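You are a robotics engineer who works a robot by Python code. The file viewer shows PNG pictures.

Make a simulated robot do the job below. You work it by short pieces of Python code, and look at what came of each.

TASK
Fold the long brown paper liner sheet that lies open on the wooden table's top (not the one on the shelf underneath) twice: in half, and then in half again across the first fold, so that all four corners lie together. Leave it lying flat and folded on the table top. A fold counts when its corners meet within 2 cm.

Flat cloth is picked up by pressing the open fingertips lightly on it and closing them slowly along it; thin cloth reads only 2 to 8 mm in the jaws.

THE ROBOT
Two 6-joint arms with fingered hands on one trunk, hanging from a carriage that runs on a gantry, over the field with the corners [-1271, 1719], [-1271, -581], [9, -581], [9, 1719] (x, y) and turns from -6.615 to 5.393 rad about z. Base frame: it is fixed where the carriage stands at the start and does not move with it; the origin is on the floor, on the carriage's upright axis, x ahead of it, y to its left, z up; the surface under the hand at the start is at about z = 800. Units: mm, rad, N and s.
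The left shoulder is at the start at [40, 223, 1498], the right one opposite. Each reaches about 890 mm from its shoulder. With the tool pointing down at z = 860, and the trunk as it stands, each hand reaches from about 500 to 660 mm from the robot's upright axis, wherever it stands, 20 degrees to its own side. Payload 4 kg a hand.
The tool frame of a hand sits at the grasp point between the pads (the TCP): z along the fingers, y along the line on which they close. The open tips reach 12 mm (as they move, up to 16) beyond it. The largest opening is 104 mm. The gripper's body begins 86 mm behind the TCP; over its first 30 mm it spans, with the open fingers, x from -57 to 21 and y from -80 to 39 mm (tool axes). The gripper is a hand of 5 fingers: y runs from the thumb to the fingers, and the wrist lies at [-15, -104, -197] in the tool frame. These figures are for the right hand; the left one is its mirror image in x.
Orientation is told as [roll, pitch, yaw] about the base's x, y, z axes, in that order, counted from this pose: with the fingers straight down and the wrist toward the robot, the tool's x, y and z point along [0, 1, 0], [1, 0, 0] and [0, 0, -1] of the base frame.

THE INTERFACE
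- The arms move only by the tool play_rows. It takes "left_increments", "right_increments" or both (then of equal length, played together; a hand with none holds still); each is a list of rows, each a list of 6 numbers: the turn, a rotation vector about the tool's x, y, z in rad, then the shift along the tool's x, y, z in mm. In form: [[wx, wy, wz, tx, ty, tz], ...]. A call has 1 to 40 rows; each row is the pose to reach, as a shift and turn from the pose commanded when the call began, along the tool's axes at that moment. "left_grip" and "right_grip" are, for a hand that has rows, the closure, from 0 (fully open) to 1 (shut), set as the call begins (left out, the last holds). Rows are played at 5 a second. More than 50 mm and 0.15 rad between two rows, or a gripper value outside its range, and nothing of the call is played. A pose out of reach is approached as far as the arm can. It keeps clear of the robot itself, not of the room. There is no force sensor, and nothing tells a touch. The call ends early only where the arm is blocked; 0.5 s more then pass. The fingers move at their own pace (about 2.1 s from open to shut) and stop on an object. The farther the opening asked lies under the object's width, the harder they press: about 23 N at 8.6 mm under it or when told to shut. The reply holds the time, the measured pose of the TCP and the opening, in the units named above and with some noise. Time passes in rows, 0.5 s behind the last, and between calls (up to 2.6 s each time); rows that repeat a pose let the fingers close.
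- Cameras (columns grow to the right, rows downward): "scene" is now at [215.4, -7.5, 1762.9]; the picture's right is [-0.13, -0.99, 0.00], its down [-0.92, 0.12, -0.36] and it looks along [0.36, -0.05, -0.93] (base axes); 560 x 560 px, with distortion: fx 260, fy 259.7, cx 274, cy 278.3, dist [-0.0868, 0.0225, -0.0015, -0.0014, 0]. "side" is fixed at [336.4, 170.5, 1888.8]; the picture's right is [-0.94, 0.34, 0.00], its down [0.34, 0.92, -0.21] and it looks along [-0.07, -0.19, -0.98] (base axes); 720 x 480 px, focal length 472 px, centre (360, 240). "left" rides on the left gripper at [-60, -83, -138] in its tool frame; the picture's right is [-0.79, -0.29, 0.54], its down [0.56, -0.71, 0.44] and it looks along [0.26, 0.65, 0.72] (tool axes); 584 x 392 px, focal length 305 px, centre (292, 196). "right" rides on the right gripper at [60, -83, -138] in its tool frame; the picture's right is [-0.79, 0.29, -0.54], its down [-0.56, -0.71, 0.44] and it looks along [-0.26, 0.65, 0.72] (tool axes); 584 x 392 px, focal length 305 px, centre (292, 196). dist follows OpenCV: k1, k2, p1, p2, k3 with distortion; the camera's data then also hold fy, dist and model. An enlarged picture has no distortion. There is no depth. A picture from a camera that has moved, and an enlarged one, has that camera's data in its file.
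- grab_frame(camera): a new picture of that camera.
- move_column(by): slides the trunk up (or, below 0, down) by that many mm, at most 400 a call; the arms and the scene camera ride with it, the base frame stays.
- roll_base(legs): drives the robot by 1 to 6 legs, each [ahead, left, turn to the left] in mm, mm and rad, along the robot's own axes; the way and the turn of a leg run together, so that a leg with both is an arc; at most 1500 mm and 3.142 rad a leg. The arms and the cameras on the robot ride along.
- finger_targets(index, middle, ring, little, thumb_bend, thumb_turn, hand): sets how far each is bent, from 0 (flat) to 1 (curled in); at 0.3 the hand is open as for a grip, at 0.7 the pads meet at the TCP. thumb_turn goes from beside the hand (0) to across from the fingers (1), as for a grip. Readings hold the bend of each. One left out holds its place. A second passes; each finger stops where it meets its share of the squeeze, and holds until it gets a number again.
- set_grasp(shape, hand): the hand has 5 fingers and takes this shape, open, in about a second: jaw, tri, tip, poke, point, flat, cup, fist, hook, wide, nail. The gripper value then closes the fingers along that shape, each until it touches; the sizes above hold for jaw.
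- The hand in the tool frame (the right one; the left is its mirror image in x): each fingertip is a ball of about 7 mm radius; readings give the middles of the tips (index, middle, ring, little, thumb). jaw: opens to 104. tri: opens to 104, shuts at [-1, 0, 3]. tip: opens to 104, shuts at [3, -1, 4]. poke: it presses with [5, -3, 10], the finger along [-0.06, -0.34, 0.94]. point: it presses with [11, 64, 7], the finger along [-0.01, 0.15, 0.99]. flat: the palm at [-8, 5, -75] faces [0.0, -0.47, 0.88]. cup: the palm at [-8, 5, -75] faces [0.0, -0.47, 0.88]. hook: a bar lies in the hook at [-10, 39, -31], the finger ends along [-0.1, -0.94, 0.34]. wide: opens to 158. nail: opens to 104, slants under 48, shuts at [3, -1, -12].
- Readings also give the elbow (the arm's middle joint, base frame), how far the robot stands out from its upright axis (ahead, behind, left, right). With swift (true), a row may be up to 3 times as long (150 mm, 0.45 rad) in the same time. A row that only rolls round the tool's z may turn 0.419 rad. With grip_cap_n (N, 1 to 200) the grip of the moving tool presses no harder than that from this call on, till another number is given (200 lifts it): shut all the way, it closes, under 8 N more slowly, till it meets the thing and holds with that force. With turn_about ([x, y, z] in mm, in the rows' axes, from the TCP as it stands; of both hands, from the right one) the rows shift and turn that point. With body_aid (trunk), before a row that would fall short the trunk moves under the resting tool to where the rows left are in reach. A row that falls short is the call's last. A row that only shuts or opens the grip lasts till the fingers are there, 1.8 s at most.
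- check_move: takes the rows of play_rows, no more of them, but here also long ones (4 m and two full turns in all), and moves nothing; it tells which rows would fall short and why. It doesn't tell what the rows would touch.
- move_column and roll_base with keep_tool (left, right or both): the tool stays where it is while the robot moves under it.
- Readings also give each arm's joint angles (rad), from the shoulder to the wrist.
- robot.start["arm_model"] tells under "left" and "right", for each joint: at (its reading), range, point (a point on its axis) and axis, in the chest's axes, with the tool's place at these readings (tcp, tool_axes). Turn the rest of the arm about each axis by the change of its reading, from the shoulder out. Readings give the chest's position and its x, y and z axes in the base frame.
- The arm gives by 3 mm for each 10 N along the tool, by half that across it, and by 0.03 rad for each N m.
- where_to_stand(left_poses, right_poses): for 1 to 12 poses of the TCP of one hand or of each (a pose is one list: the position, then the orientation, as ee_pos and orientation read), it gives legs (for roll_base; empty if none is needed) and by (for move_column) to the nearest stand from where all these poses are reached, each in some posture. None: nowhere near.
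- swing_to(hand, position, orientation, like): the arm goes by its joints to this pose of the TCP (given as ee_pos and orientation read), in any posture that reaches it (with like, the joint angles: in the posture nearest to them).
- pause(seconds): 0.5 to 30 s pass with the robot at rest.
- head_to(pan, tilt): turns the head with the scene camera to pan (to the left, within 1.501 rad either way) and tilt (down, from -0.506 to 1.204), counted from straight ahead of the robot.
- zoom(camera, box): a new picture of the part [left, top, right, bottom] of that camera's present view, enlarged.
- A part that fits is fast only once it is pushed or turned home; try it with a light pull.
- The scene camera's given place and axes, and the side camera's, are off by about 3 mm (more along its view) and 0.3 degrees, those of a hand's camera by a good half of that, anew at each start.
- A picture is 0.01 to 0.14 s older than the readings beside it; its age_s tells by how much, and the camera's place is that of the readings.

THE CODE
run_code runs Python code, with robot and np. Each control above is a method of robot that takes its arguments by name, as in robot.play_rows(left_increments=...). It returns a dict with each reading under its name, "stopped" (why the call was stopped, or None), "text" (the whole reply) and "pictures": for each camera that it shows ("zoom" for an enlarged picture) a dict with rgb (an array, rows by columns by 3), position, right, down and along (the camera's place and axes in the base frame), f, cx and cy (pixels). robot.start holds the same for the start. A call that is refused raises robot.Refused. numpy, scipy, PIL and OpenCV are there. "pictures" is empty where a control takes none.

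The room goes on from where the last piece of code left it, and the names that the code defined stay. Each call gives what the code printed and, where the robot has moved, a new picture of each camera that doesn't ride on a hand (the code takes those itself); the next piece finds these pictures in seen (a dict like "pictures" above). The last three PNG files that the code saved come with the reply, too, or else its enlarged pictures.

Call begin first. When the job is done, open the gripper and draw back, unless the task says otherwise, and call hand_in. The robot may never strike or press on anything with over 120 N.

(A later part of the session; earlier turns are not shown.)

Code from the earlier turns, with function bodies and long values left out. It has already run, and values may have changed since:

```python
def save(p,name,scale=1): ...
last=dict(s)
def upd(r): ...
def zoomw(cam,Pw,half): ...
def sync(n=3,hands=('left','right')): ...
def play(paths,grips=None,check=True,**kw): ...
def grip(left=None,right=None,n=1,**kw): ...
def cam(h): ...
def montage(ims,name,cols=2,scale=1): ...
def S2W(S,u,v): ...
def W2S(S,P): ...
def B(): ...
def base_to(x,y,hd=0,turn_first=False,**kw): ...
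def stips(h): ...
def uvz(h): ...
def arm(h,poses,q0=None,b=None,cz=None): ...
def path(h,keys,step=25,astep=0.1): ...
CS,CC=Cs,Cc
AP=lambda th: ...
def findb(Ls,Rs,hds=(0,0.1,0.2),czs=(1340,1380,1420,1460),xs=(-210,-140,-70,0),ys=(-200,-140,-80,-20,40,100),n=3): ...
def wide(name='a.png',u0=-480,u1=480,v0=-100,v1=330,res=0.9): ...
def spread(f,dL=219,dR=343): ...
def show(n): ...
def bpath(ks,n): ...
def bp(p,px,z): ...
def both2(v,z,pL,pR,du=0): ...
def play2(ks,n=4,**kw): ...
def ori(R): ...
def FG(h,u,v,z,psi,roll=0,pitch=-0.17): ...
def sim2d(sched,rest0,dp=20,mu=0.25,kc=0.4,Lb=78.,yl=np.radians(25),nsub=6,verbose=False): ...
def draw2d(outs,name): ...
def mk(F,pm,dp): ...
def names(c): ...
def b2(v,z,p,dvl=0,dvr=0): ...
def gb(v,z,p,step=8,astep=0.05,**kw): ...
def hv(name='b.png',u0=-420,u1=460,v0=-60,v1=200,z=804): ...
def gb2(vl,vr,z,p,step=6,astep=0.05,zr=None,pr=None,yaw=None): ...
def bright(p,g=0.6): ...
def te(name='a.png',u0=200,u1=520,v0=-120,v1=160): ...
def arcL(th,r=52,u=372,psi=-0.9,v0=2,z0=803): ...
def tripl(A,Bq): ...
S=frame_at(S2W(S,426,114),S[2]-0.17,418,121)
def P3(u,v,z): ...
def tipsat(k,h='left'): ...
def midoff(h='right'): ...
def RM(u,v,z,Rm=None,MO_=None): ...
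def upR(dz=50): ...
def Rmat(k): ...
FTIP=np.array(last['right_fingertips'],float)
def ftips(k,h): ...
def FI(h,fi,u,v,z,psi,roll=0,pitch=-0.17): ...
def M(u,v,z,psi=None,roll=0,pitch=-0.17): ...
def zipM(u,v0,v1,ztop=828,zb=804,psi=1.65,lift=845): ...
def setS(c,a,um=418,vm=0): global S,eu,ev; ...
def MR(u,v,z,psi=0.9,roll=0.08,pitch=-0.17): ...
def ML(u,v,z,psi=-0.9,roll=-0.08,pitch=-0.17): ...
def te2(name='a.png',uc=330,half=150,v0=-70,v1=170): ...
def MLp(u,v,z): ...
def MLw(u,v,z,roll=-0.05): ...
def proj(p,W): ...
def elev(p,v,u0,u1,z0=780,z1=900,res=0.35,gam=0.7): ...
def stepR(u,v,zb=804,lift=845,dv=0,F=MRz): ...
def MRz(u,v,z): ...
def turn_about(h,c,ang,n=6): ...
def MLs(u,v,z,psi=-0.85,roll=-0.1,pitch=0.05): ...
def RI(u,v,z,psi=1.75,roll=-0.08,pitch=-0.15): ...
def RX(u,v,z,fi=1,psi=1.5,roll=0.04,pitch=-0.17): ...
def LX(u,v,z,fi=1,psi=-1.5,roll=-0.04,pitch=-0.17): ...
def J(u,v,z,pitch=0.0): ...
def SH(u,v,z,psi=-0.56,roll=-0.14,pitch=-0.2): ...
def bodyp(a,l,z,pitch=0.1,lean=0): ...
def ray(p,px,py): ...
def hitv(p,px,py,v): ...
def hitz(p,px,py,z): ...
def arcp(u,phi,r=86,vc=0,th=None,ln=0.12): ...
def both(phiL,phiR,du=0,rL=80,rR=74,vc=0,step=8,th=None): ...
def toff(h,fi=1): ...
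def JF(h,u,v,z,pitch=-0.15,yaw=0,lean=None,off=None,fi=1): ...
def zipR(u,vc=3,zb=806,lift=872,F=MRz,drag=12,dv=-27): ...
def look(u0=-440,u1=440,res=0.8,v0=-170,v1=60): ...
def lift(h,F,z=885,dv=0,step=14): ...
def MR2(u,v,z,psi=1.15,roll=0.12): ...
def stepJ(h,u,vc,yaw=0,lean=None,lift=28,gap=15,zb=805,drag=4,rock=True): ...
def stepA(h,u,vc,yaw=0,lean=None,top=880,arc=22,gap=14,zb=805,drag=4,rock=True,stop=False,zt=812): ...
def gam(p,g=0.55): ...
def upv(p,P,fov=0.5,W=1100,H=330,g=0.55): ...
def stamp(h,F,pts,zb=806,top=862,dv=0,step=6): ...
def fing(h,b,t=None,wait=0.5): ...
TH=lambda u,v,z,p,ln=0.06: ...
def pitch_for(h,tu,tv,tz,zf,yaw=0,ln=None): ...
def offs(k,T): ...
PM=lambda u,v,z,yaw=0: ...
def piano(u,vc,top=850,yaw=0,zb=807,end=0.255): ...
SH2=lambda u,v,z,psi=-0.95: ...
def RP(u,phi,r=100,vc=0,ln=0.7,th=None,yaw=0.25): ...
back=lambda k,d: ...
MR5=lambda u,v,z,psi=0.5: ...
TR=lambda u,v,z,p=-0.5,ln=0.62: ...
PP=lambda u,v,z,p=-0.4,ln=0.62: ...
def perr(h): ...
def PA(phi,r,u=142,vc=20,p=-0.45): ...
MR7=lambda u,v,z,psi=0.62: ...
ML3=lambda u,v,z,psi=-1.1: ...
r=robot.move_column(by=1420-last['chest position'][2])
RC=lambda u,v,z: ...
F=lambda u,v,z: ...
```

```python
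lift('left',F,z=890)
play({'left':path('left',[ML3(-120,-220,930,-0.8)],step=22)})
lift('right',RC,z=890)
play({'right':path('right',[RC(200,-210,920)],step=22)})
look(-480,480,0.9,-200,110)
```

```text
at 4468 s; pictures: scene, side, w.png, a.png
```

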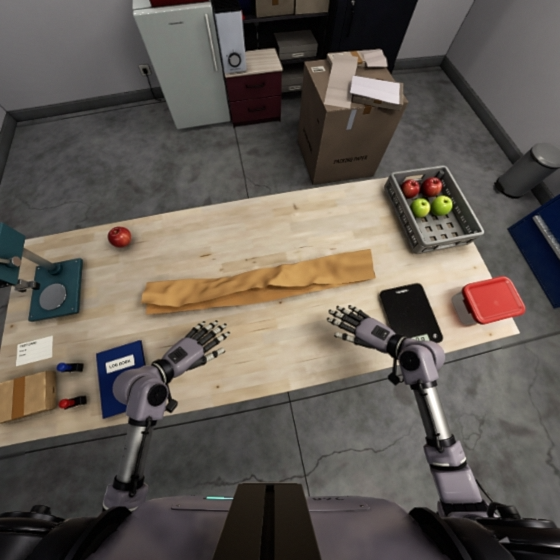

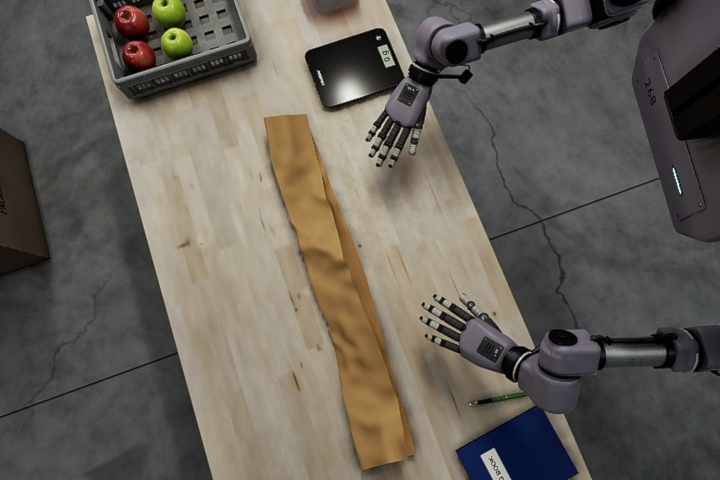

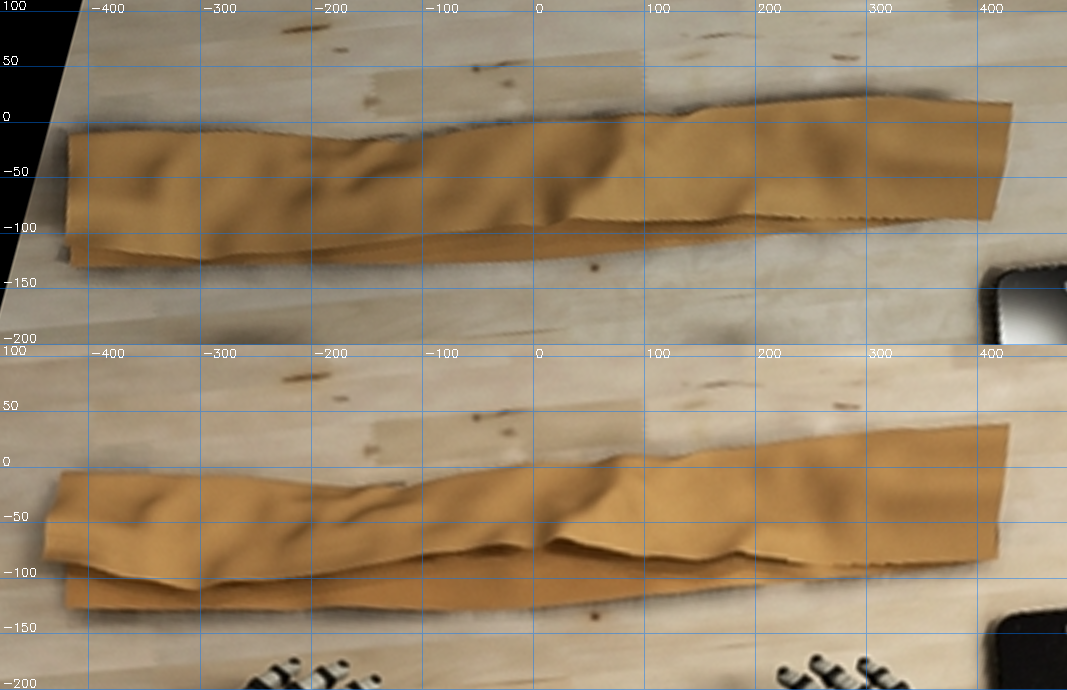

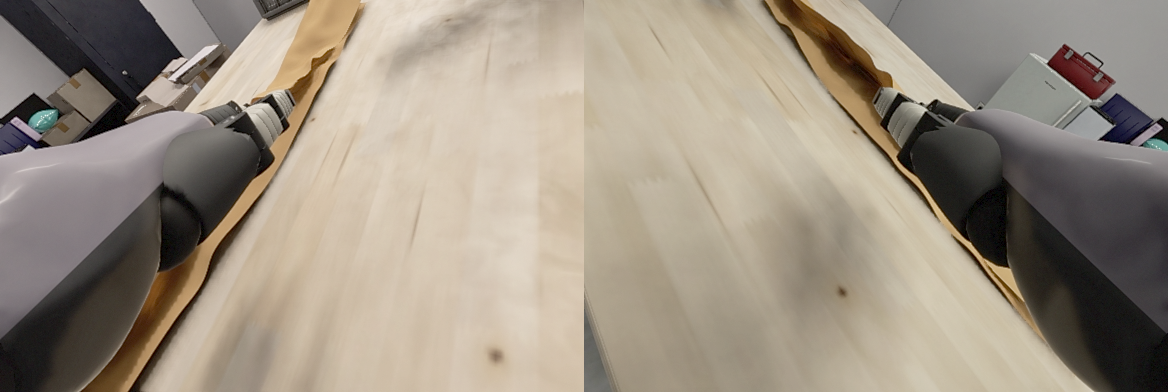

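```python
RD=lambda u,v,z: MR7(u,v,z,0.9)
print(ftips(RD(38,-58,808),'right').round(0))
print(arm('right',[RD(38,-45,880),RD(38,-62,808)]).round(2))
play({'right':path('right',[RD(38,-45,900)],step=20)})
play({'right':path('right',[RD(38,-48,865),RD(38,-58,835),RD(38,-65,815),RD(38,-66,808)],step=6)})
print(stips('right'))
look(-480,480,0.9,-200,110)
```

```text
[[  32.  -84.  813.]
 [  38.  -58.  808.]
 [  61.  -45.  807.]
 [  96.  -41.  811.]
 [  52. -128.  831.]]
[[ 0.    0.39  0.28  0.21 -0.13  0.    1.34  0.68 -1.21 -1.09]
 [ 0.    0.28  0.3   0.25 -0.1   0.    1.06  0.79 -1.04 -1.27]]
[[32.0, -91.0, 817.0], [38.0, -66.0, 810.0], [62.0, -52.0, 806.0], [95.0, -48.0, 813.0], [51.0, -136.0, 834.0]]
at 4477 s; pictures: scene, side, w.png, a.png
```

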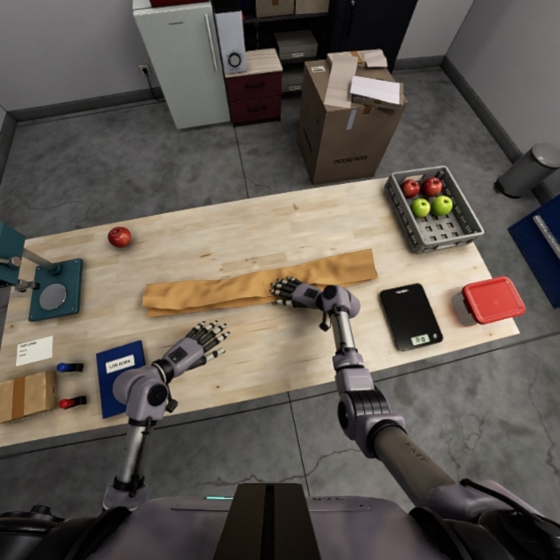

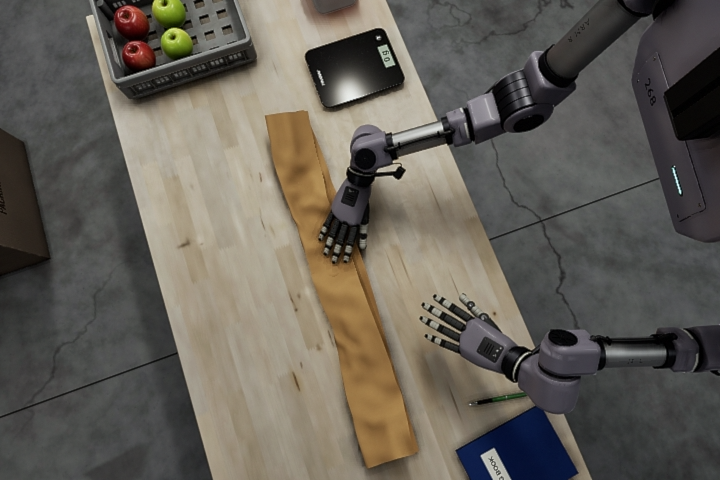

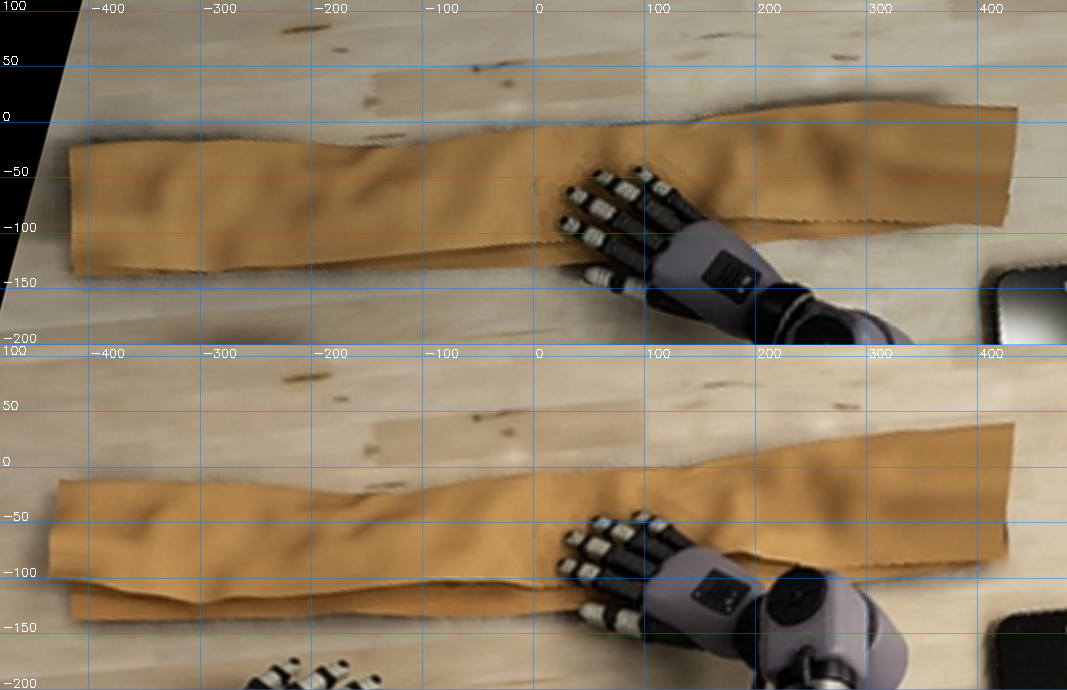

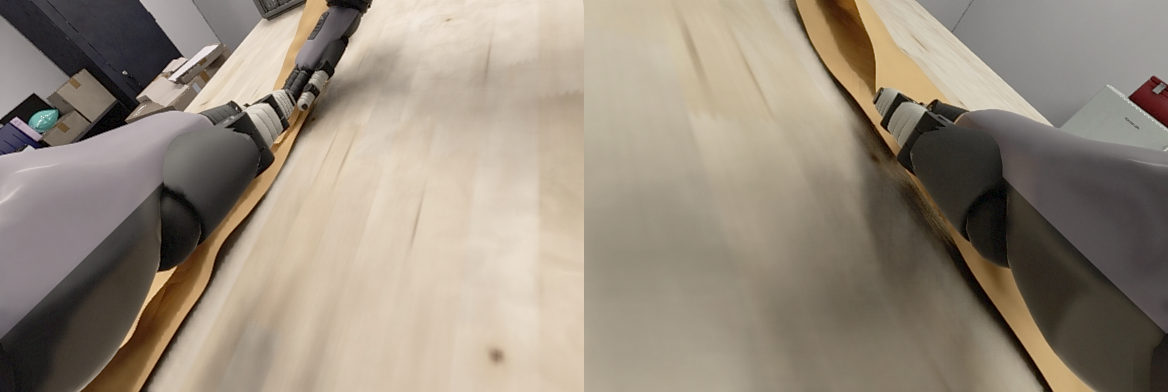

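```python
k=ML3(-440,-200,920,0.1)
print(arm('left',[k]).round(2))
try:
    play({'left':path('left',[ML3(-300,-220,940,-0.3),k],step=22)})
except Exception as e: print(e)
pl=cam('left')
montage([upv(pl,np.r_[S2W(S,-330,-100),830],0.6,1100,500),bright(pl)],'a.png',cols=1)
te2('b.png',-330,150,-180,40)
```

```text
[[ 0.    0.03  0.24 -0.91  0.77  0.    1.76 -0.92 -0.21  1.91]]
at 4480 s; pictures: scene, side, a.png, b.png
```

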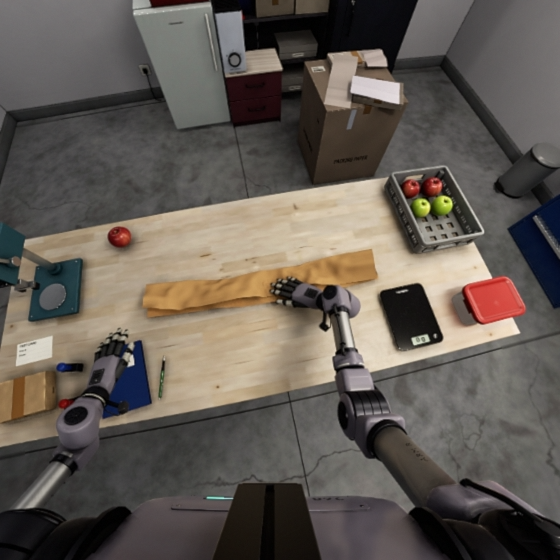

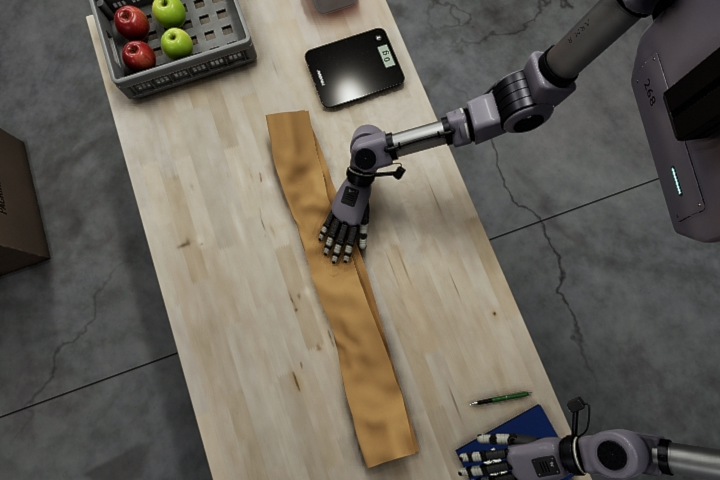

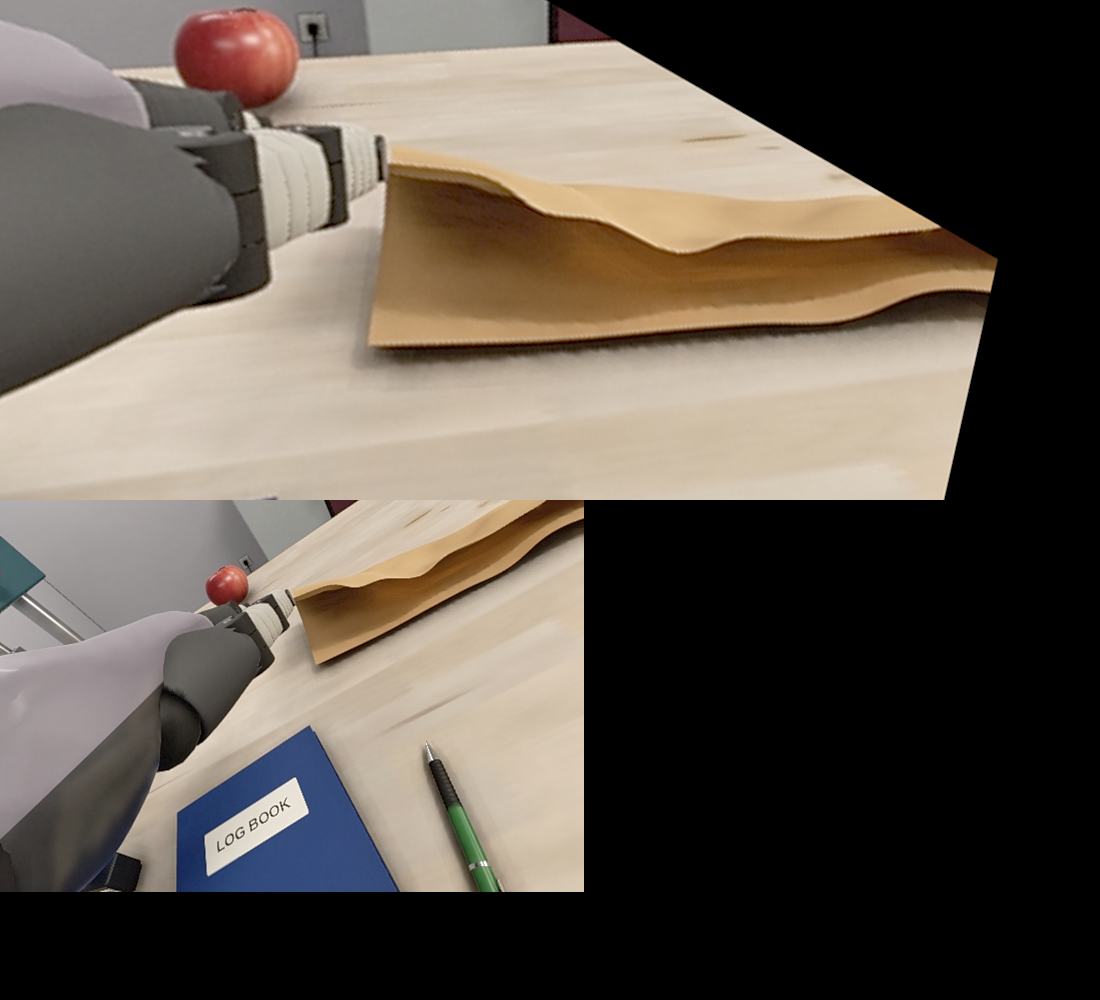

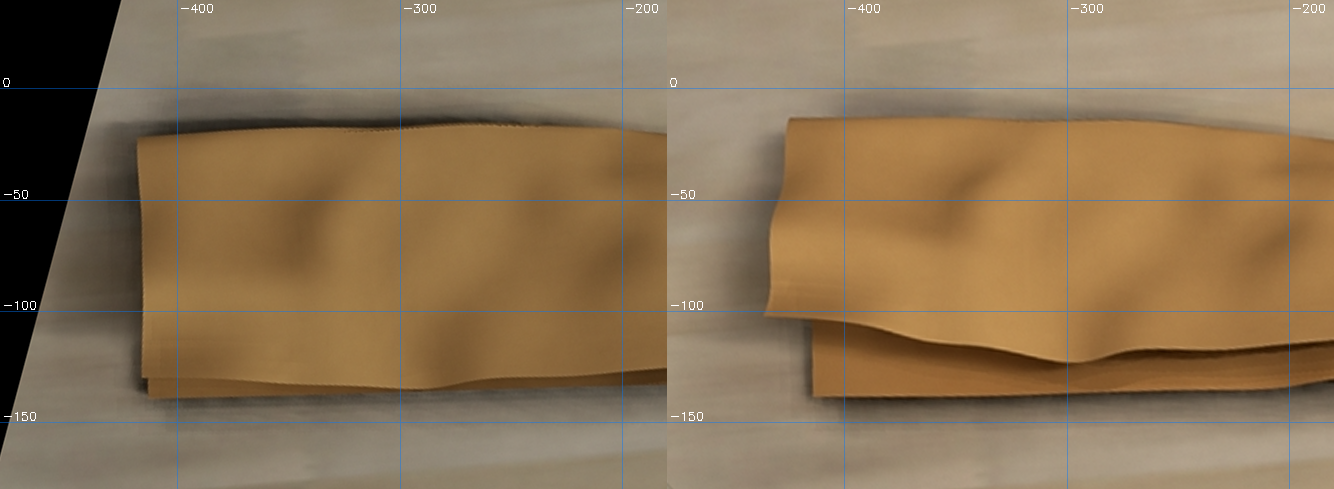

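```python
lift('right',RD,z=890)
play({'right':path('right',[MR7(230,-220,930,0.6)],step=22)})
play({'left':path('left',[ML3(-300,-230,950,-0.2)],step=22)})
te2('a.png',-330,150,-180,40)
te2('b.png',330,150,-150,70)
te2('c.png',0,150,-160,50)
print(CS,CC)
```

```text
[ -40.081  -38.03  1888.8  ] [ 441.358 -151.061 1668.4  ]
at 4487 s; pictures: scene, side, a.png, b.png, c.png
```

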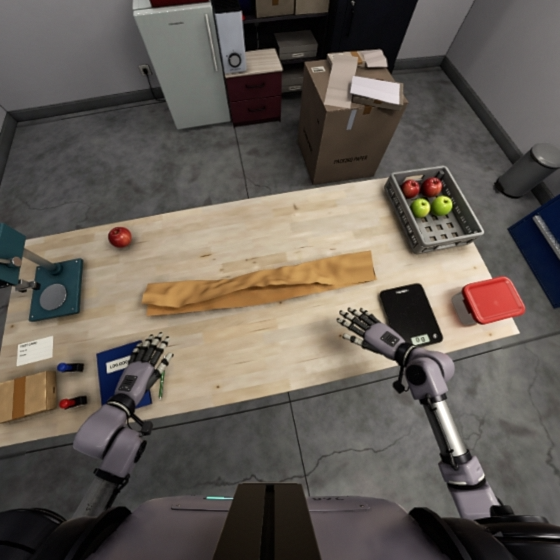

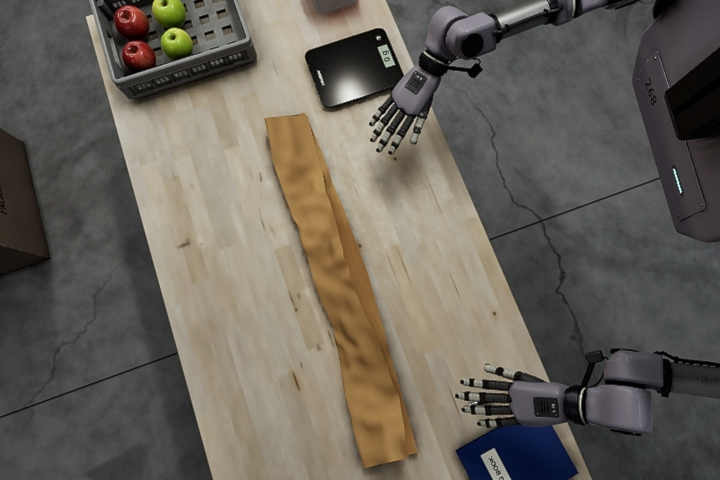

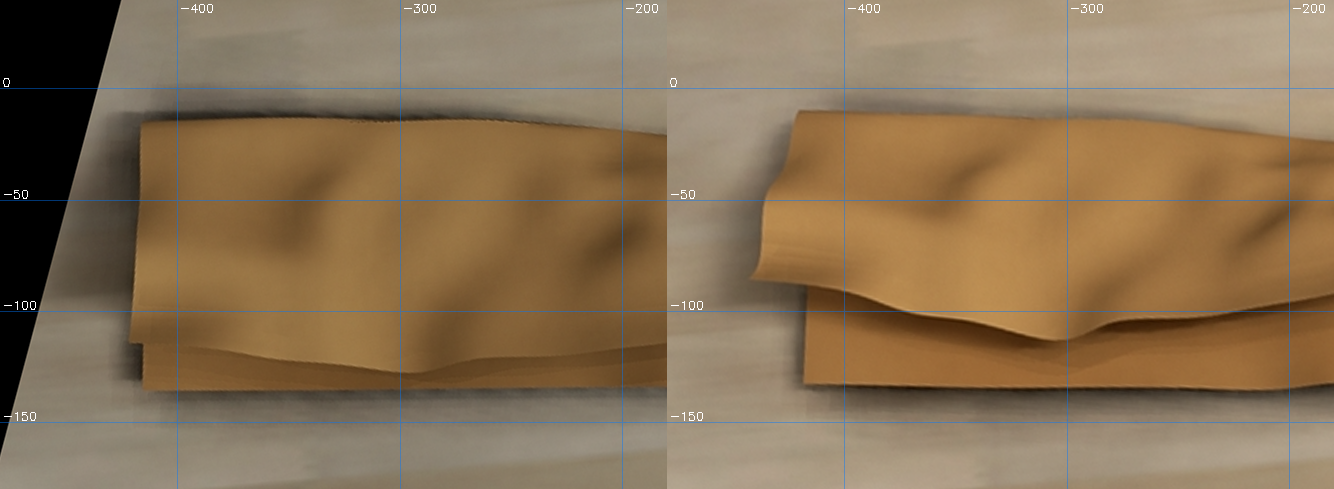

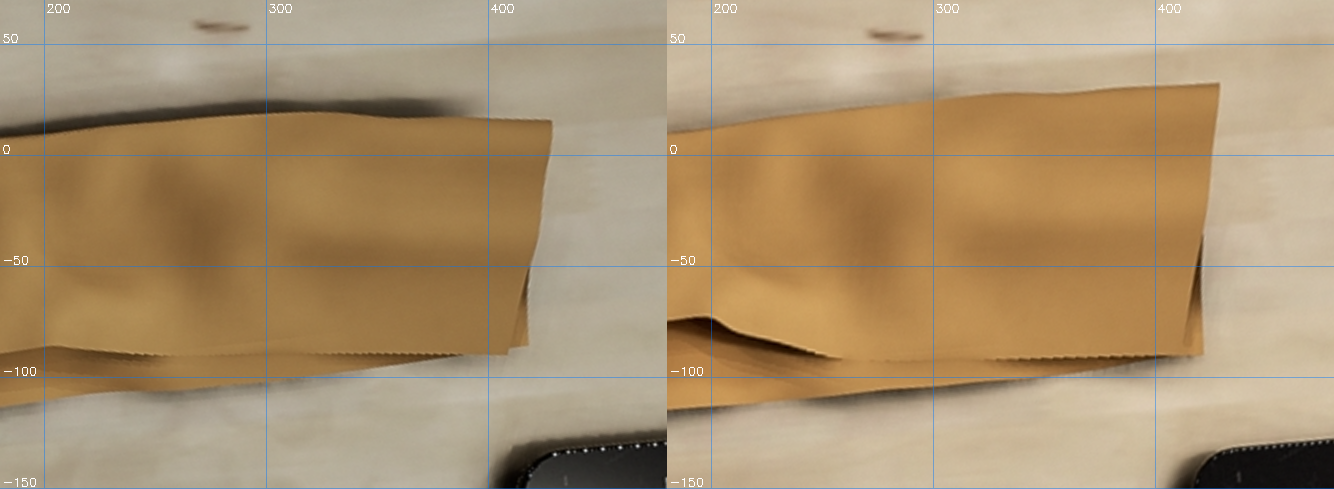

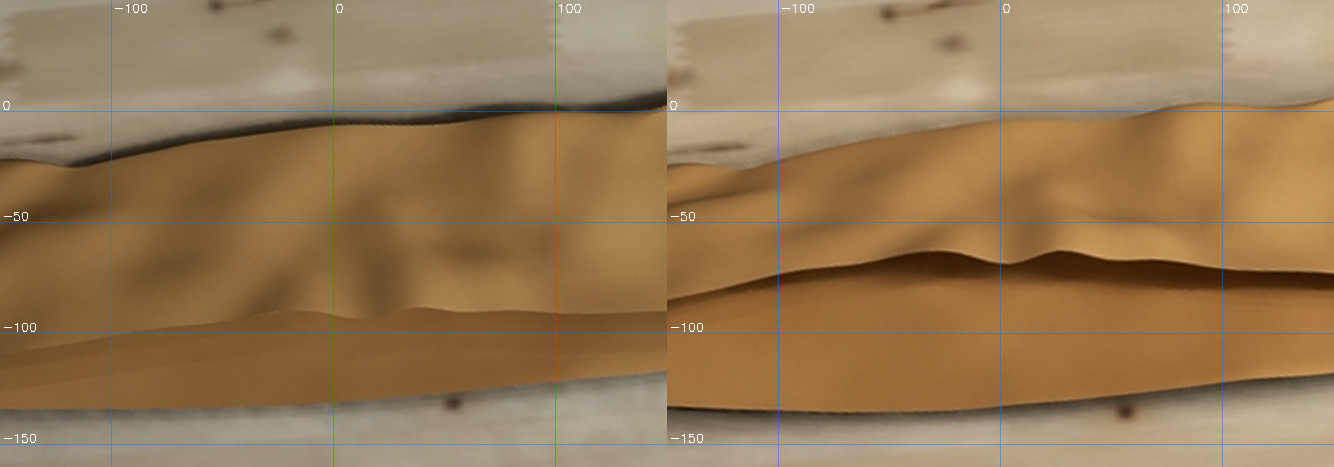

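```python
play({'left':path('left',[(bodyp(480,230,1000,0.0)[0],bodyp(480,230,1000,0.0)[1])],step=25)})
r=robot.set_grasp(shape='tip',hand='left'); upd(r); sync()
grip(left=0.2,n=6,grip_cap_n=200)
for i in range(5): print(i,toff('left',i).round(0))
print(FTIP, last['left_opening'] if 'left_opening' in last else [k for k in last if 'open' in k])
p=robot.grab_frame(camera='scene')['pictures']['scene']
z1=zoomw('scene',np.array(last['left_ee_pos'])+[0,0,40],60); z2=zoomw('side',np.array(last['left_ee_pos'])+[0,0,40],90)
montage([z1['rgb'],z2['rgb']],'a.png',cols=2)
```

```text
0 [-9. 47.  5.]
1 [ 10.  -3. -47.]
2 [ 26.  -6. -55.]
3 [ 42. -11. -62.]
4 [ -0. -49.   3.]
[[ 14.5  96.  -24.4]
 [-10.  106.5 -20.2]
 [-34.1  97.3 -24.8]
 [-58.6  73.9 -36.4]
 [ 39.5  56.4 -46.9]] []
at 4495 s; pictures: scene, side, a.png
```

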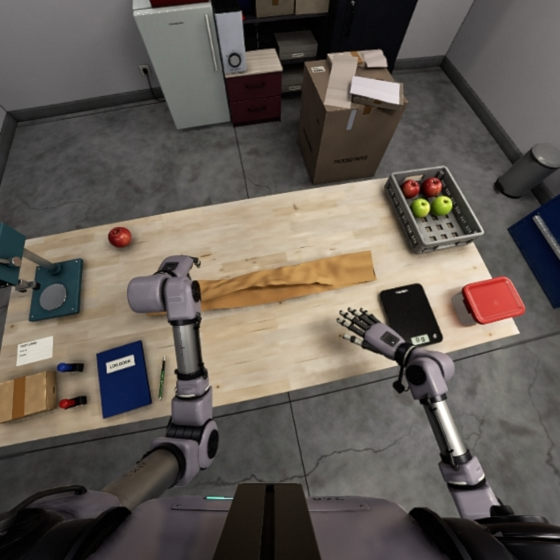

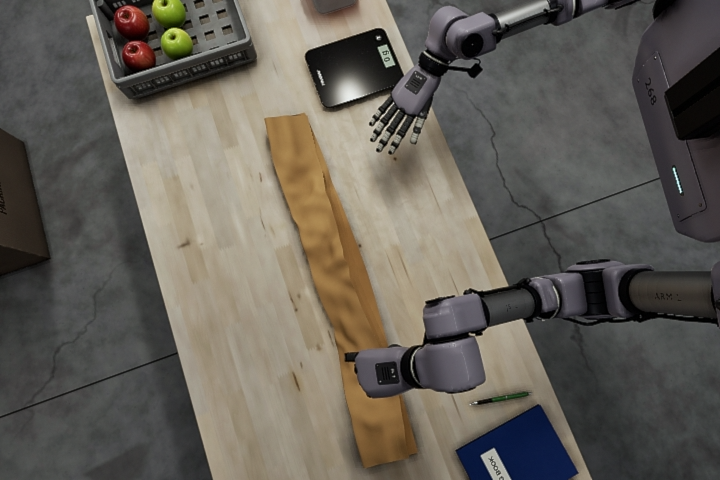

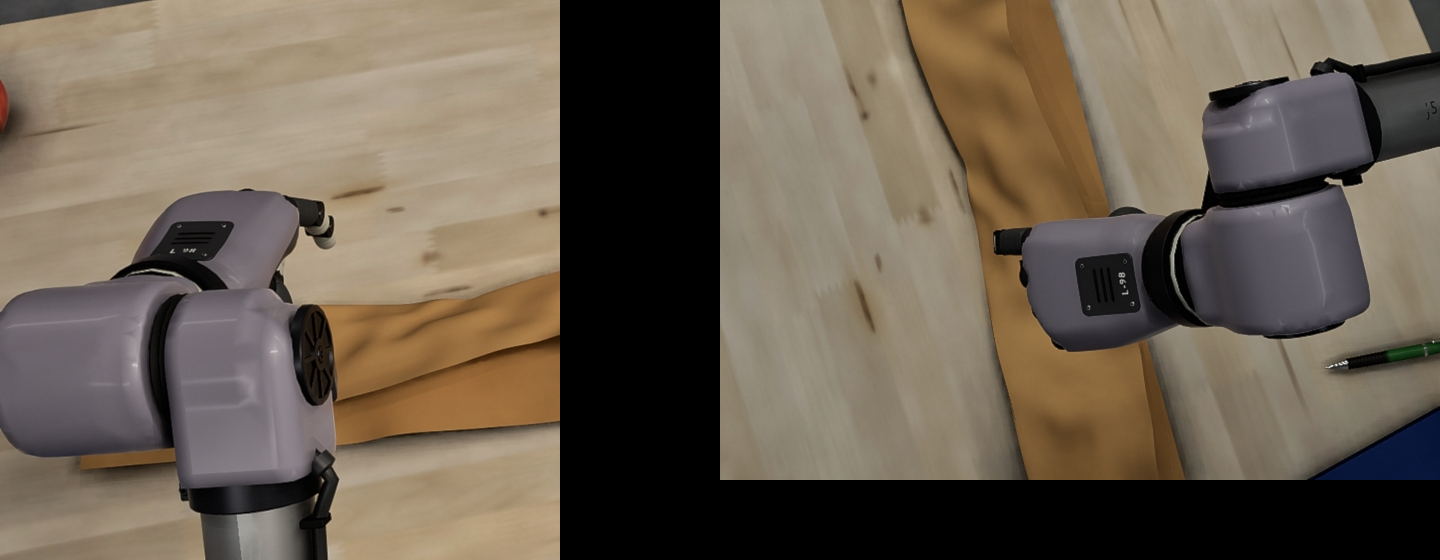

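```python
grip(left=0.34,n=5)
oT=toff('left',4); oI=toff('left',0); print(oT.round(0),oI.round(0))
LT=lambda u,v,z,p=0.0,yaw=0.13,lean=-0.33: JF('left',u,v,z,p,yaw,lean,off=oT)
k=LT(-7,-103,807,0.0); 
for o in (oT,oI):
    w=k[0]+k[1]@o; print(np.round(np.r_[W2S(S,w),w[2]],1))
Ls=[LT(-7,-80,900,-0.25),LT(-7,-103,807,0.0)]
def RF(th,r=330,psi=1.0,dv=-35,pitch=-0.2):
    u=1+r*np.cos(th)+9*np.sin(th); z=803+r*np.sin(th)-9*np.cos(th)
    return FI('right',1,u,-6+dv+0.08*u,max(z,809),psi,0.1,pitch)
Rs=[RF(0.05,400,0.8),RF(0.5,330,0.9),RF(0.9),RF(1.2,330,1.1)]
b=findb(Ls,Rs,hds=(-0.3,-0.15,0,0.15),czs=(1400,1450,1500),xs=(-280,-210,-140),ys=(-200,-150,-100,-50,0,50),n=5)
```

```text
[ -0. -42.   3.] [-9. 40.  5.]
[  -7. -103.  807.]
[ -8.3 -20.1 808.6]
(-0.08, 0, 1400, -280, -100, [0.0, 0.29, 0.21, -0.19, 0.89, 1089.26, -0.67], [0.0, 0.07, 0.29, -0.12, 0.55, 1088.79, -0.97])
(-0.08, 0, 1450, -210, -100, [0.0, 0.3, 0.2, -0.2, 1.01, 1119.01, -0.61], [0.0, 0.11, 0.26, -0.14, 0.68, 1116.4, -0.93])
(-0.08, 0.15, 1500, -140, -150, [0.0, 0.25, 0.21, -0.2, 0.92, 1163.86, -0.54], [0.0, 0.17, 0.23, -0.17, 0.97, 1155.4, -0.73])
(-0.09, 0.15, 1400, -280, -200, [0.0, 0.14, 0.28, -0.12, 0.58, 1105.27, -0.63], [0.0, 0.25, 0.19, -0.21, 1.14, 1069.93, -0.84])
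(-0.09, 0.15, 1450, -210, -150, [0.0, 0.25, 0.19, -0.21, 0.84, 1128.46, -0.61], [0.0, 0.2, 0.29, -0.11, 1.06, 1110.12, -0.78])
at 4497 s; pictures: scene, side
```

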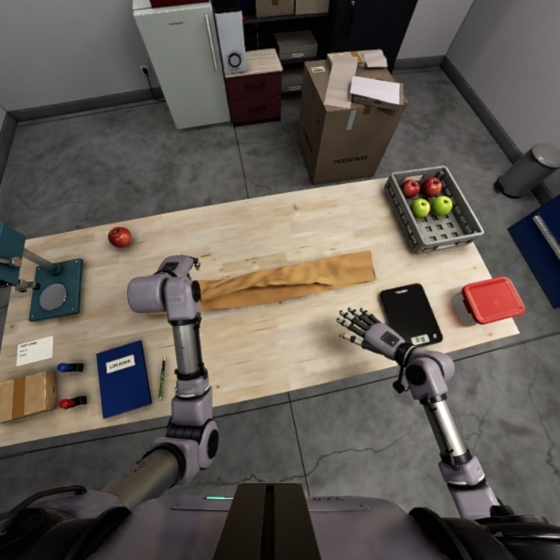

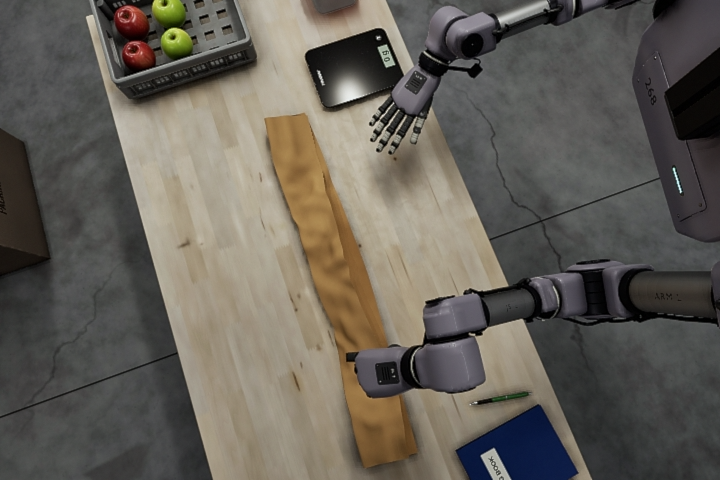

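```python
play({'right':path('right',[MR7(200,-200,970,0.6)],step=22)})
base_to(-210,-120,0.03,turn_first=True); print(B(),last['stopped'])
r=robot.move_column(by=1450-last['chest position'][2]); upd(r); sync()
play({'left':path('left',[LT(-9,-74,915,-0.3)],step=20)})
print(stips('left'),uvz('right'))
te2('c.png',0,150,-160,50)
pr=cam('right'); save(bright(pr),'a.png')
```

```text
[-206.9, -116.8, 0.033] None
[[-9.0, 3.0, 943.0], [-37.0, -55.0, 970.0], [-54.0, -61.0, 972.0], [-71.0, -67.0, 972.0], [-9.0, -75.0, 917.0]] [ 366.7 -234.2  960.4]
at 4508 s; pictures: scene, side, c.png, a.png
```

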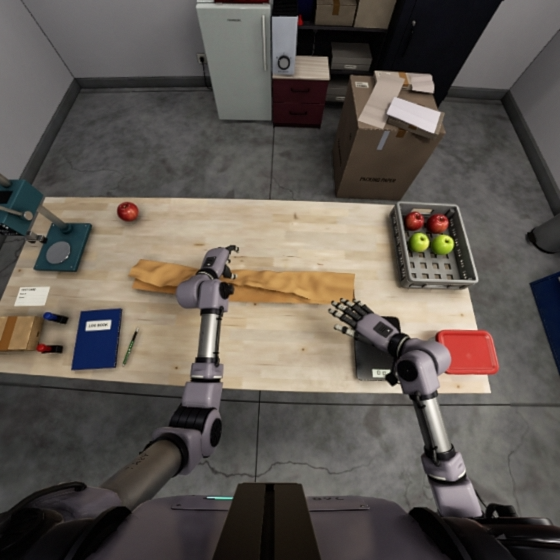

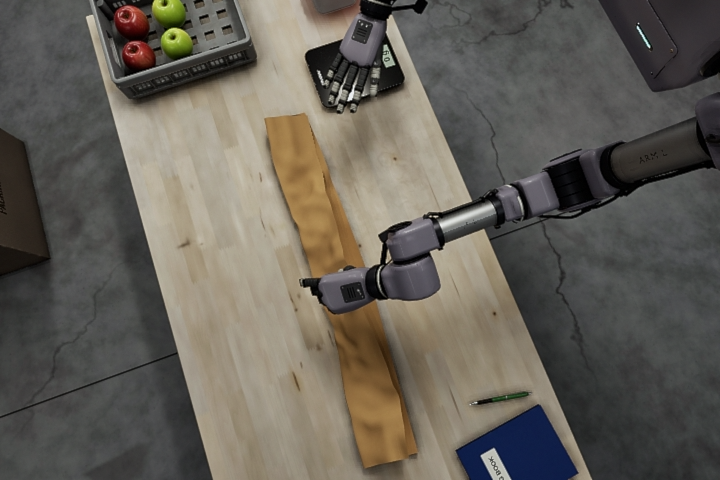

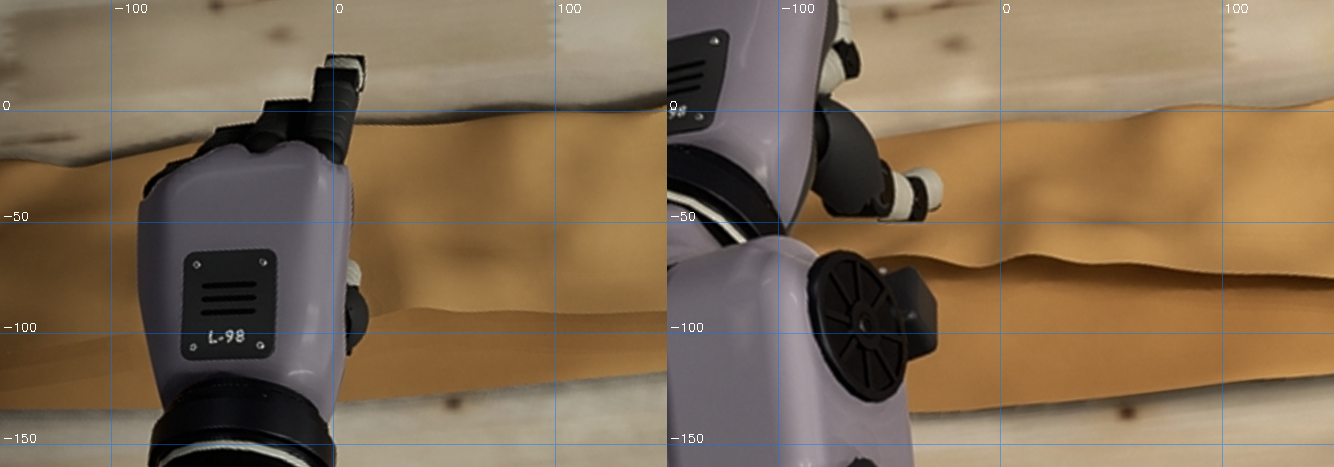

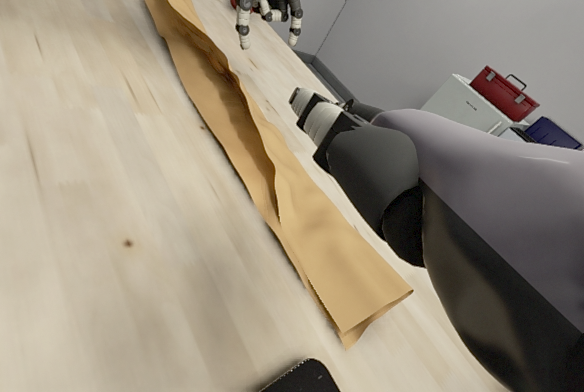

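```python
play({'left':path('left',[LT(-10,-76,888,-0.3),LT(-10,-90,862,-0.3),LT(-10,-101,835,-0.3),LT(-10,-106,812,-0.25),LT(-10,-106,808,-0.12),LT(-10,-106,807.5,0.02)],step=7,astep=0.05)})
print(stips('left'))
wide('w.png',-480,480,-200,110)
pr=cam('right'); save(bright(pr),'a.png')
```

```text
[[-13.0, -22.0, 810.0], [-41.0, -71.0, 852.0], [-59.0, -75.0, 855.0], [-76.0, -82.0, 856.0], [-10.0, -105.0, 810.0]]
at 4514 s; pictures: scene, side, w.png, a.png
```

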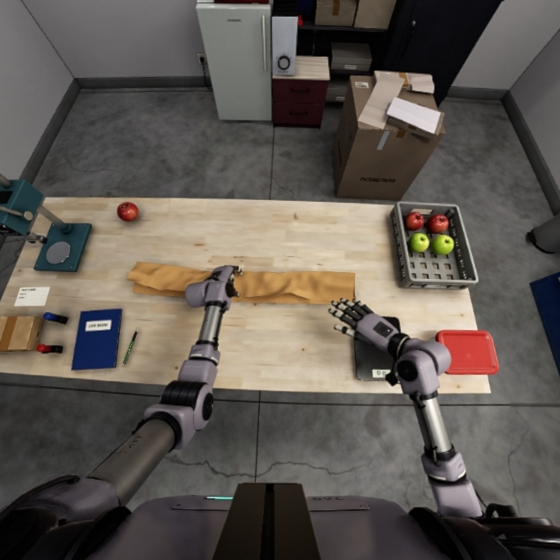

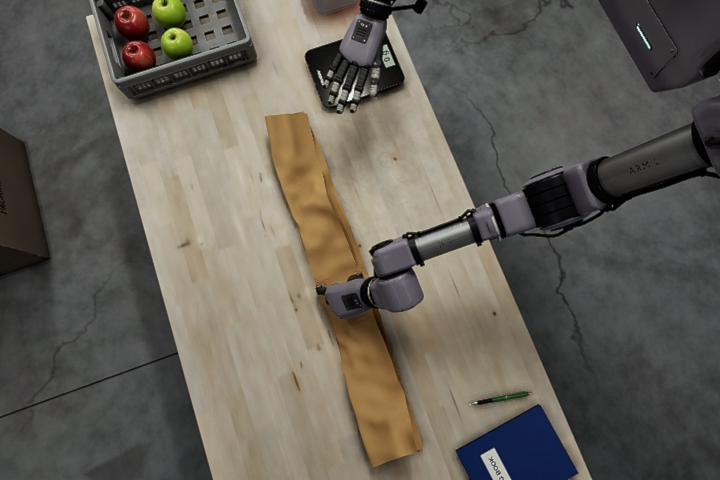

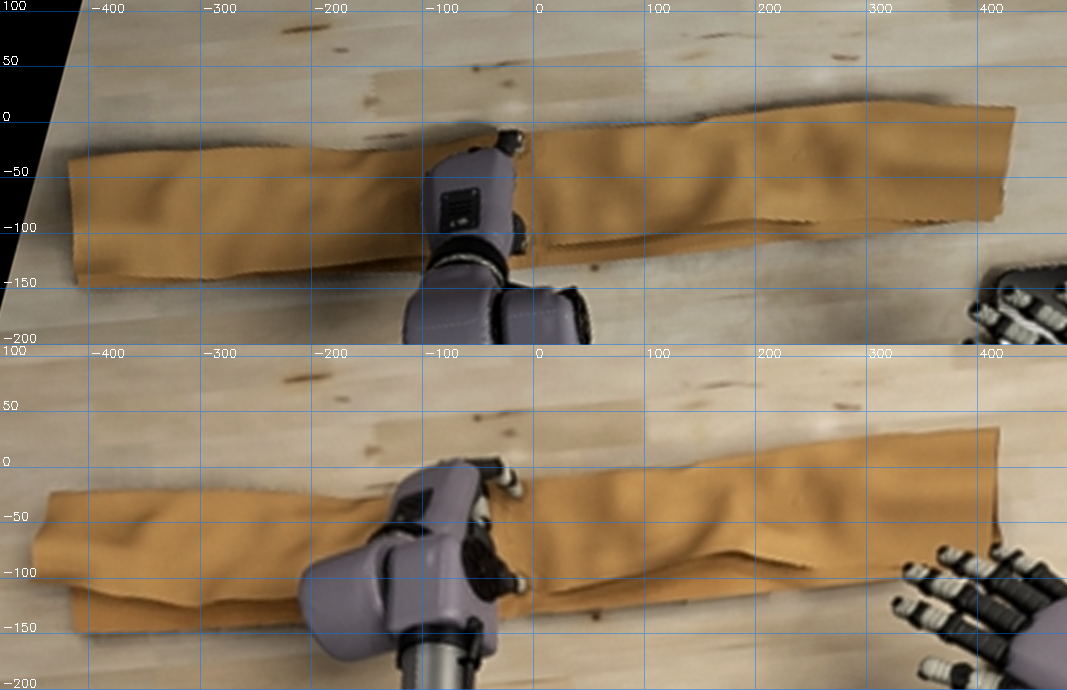

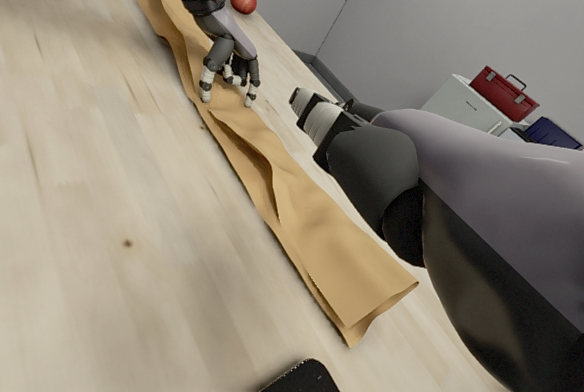

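```python
RE=lambda u,v,z,psi=1.25,pitch=-0.2,roll=0.1: FI('right',1,u,v,z,psi,roll,pitch)
ks=[RE(445,-8,900),RE(445,-8,813),RE(385,-8,815)]
print(arm('right',ks).round(2))
for k in ks[1:]:
    for nm,o in (('wrist',[-15,-104,-197]),('cam',[60,-83,-138])):
        print(nm,(k[0]+k[1]@np.array(o)).round(0))
    print(ftips(k,'right').round(0))
```

```text
[[ 0.1   0.07  0.44  0.63  0.49  0.    0.48  1.28 -1.43 -1.8 ]
 [ 0.36  0.07  0.44  0.54  0.42  0.    0.48  1.3  -1.42 -1.88]
 [ 0.22  0.07  0.44  0.55  0.35  0.    0.48  1.25 -1.31 -1.83]]
wrist [ 271. -662.  943.]
cam [ 210. -600.  897.]
[[448. -34. 817.]
 [445.  -8. 813.]
 [462.  12. 813.]
 [494.  28. 818.]
 [482. -70. 834.]]
wrist [ 276. -602.  945.]
cam [ 216. -540.  899.]
[[388. -34. 819.]
 [385.  -8. 815.]
 [402.  12. 815.]
 [434.  28. 820.]
 [422. -70. 836.]]
at 4514 s; pictures: none, as the robot has not moved
```

```python
play({'left':path('left',[LT(-95,-106,808,0.02)],step=8)})
setS(S2W(S,-85,0),S[2],0,0); print(S, stips('left'))
wide('w.png',-480,480,-200,110)
```

```text
[406.083  94.003  -0.09 ] [[-11.0, -23.0, 809.0], [-40.0, -71.0, 851.0], [-57.0, -75.0, 854.0], [-74.0, -82.0, 855.0], [-11.0, -106.0, 809.0]]
at 4518 s; pictures: scene, side, w.png
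```

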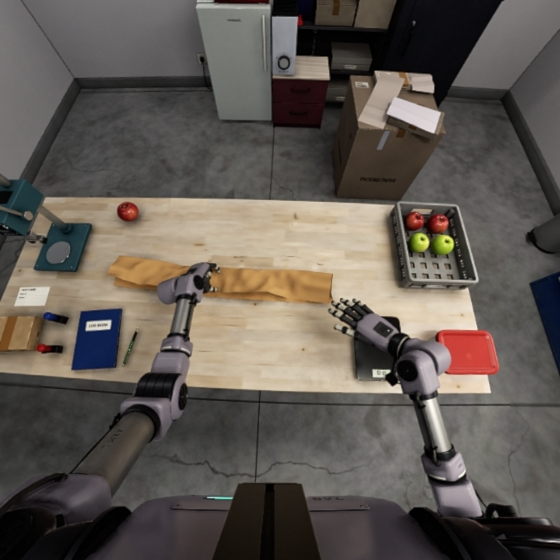

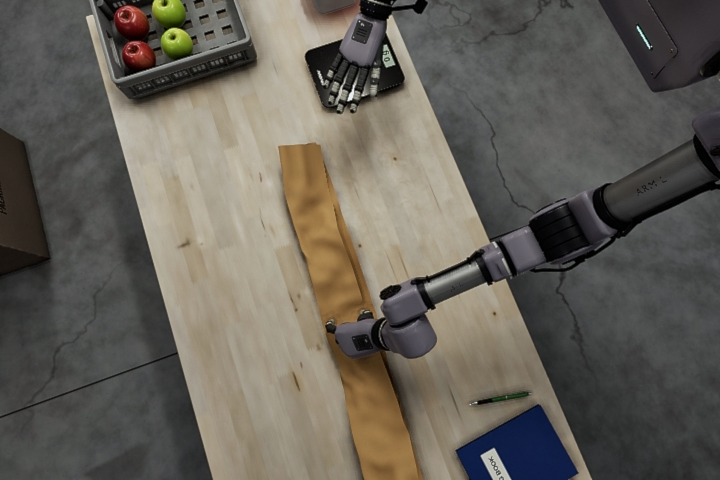

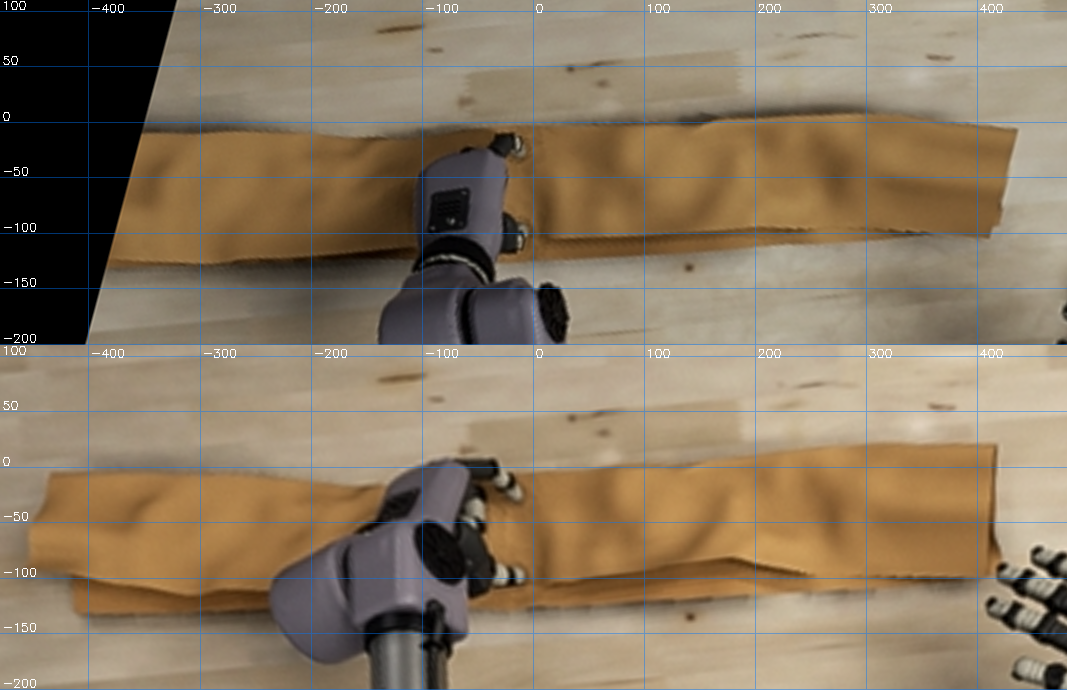

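```python
ks=[RE(450,-25,900),RE(445,-25,813),RE(385,-25,815)]
print(arm('right',ks).round(2))
play({'right':path('right',[RE(450,-40,960),ks[0]],step=20)})
play({'right':path('right',[ks[1]],step=12)})
print(stips('right'))
pr=cam('right'); pl=cam('left'); montage([bright(pl),bright(pr)],'a.png',cols=2)
te2('b.png',380,150,-150,70)
```

```text
[[ 0.    0.2   0.66  0.38  0.41  0.    0.93  1.26 -1.35 -1.52]
 [ 0.15  0.1   0.3   0.61  0.33  0.    0.33  1.25 -1.23 -1.91]
 [ 0.08  0.1   0.3   0.62  0.25  0.    0.33  1.21 -1.15 -1.86]]
Traceback (most recent call last):
  File "code631", line 5, in <module>
    play({'right':path('right',[ks[1]],step=12)})
    ~~~~^^^^^^^^^^^^^^^^^^^^^^^^^^^^^^^^^^^^^^^^^
  File "code9", line 12, in play
    if bad: raise RuntimeError('would fall short: %s'%bad)
            ^^^^^^^^^^^^^^^^^^^^^^^^^^^^^^^^^^^^^^^^^^^^^^
RuntimeError: would fall short: [('right hand would fall short', 'row 4, 5, 6, 7, 8 (row 4: the arm is stretched; short by 5.0 mm and 0.0 rad; the last pose is in reach with the trunk moved by -150.0 mm; with body_aid the robot looks for a place from which the rows are in reach)')]
at 4521 s; pictures: scene, side
```

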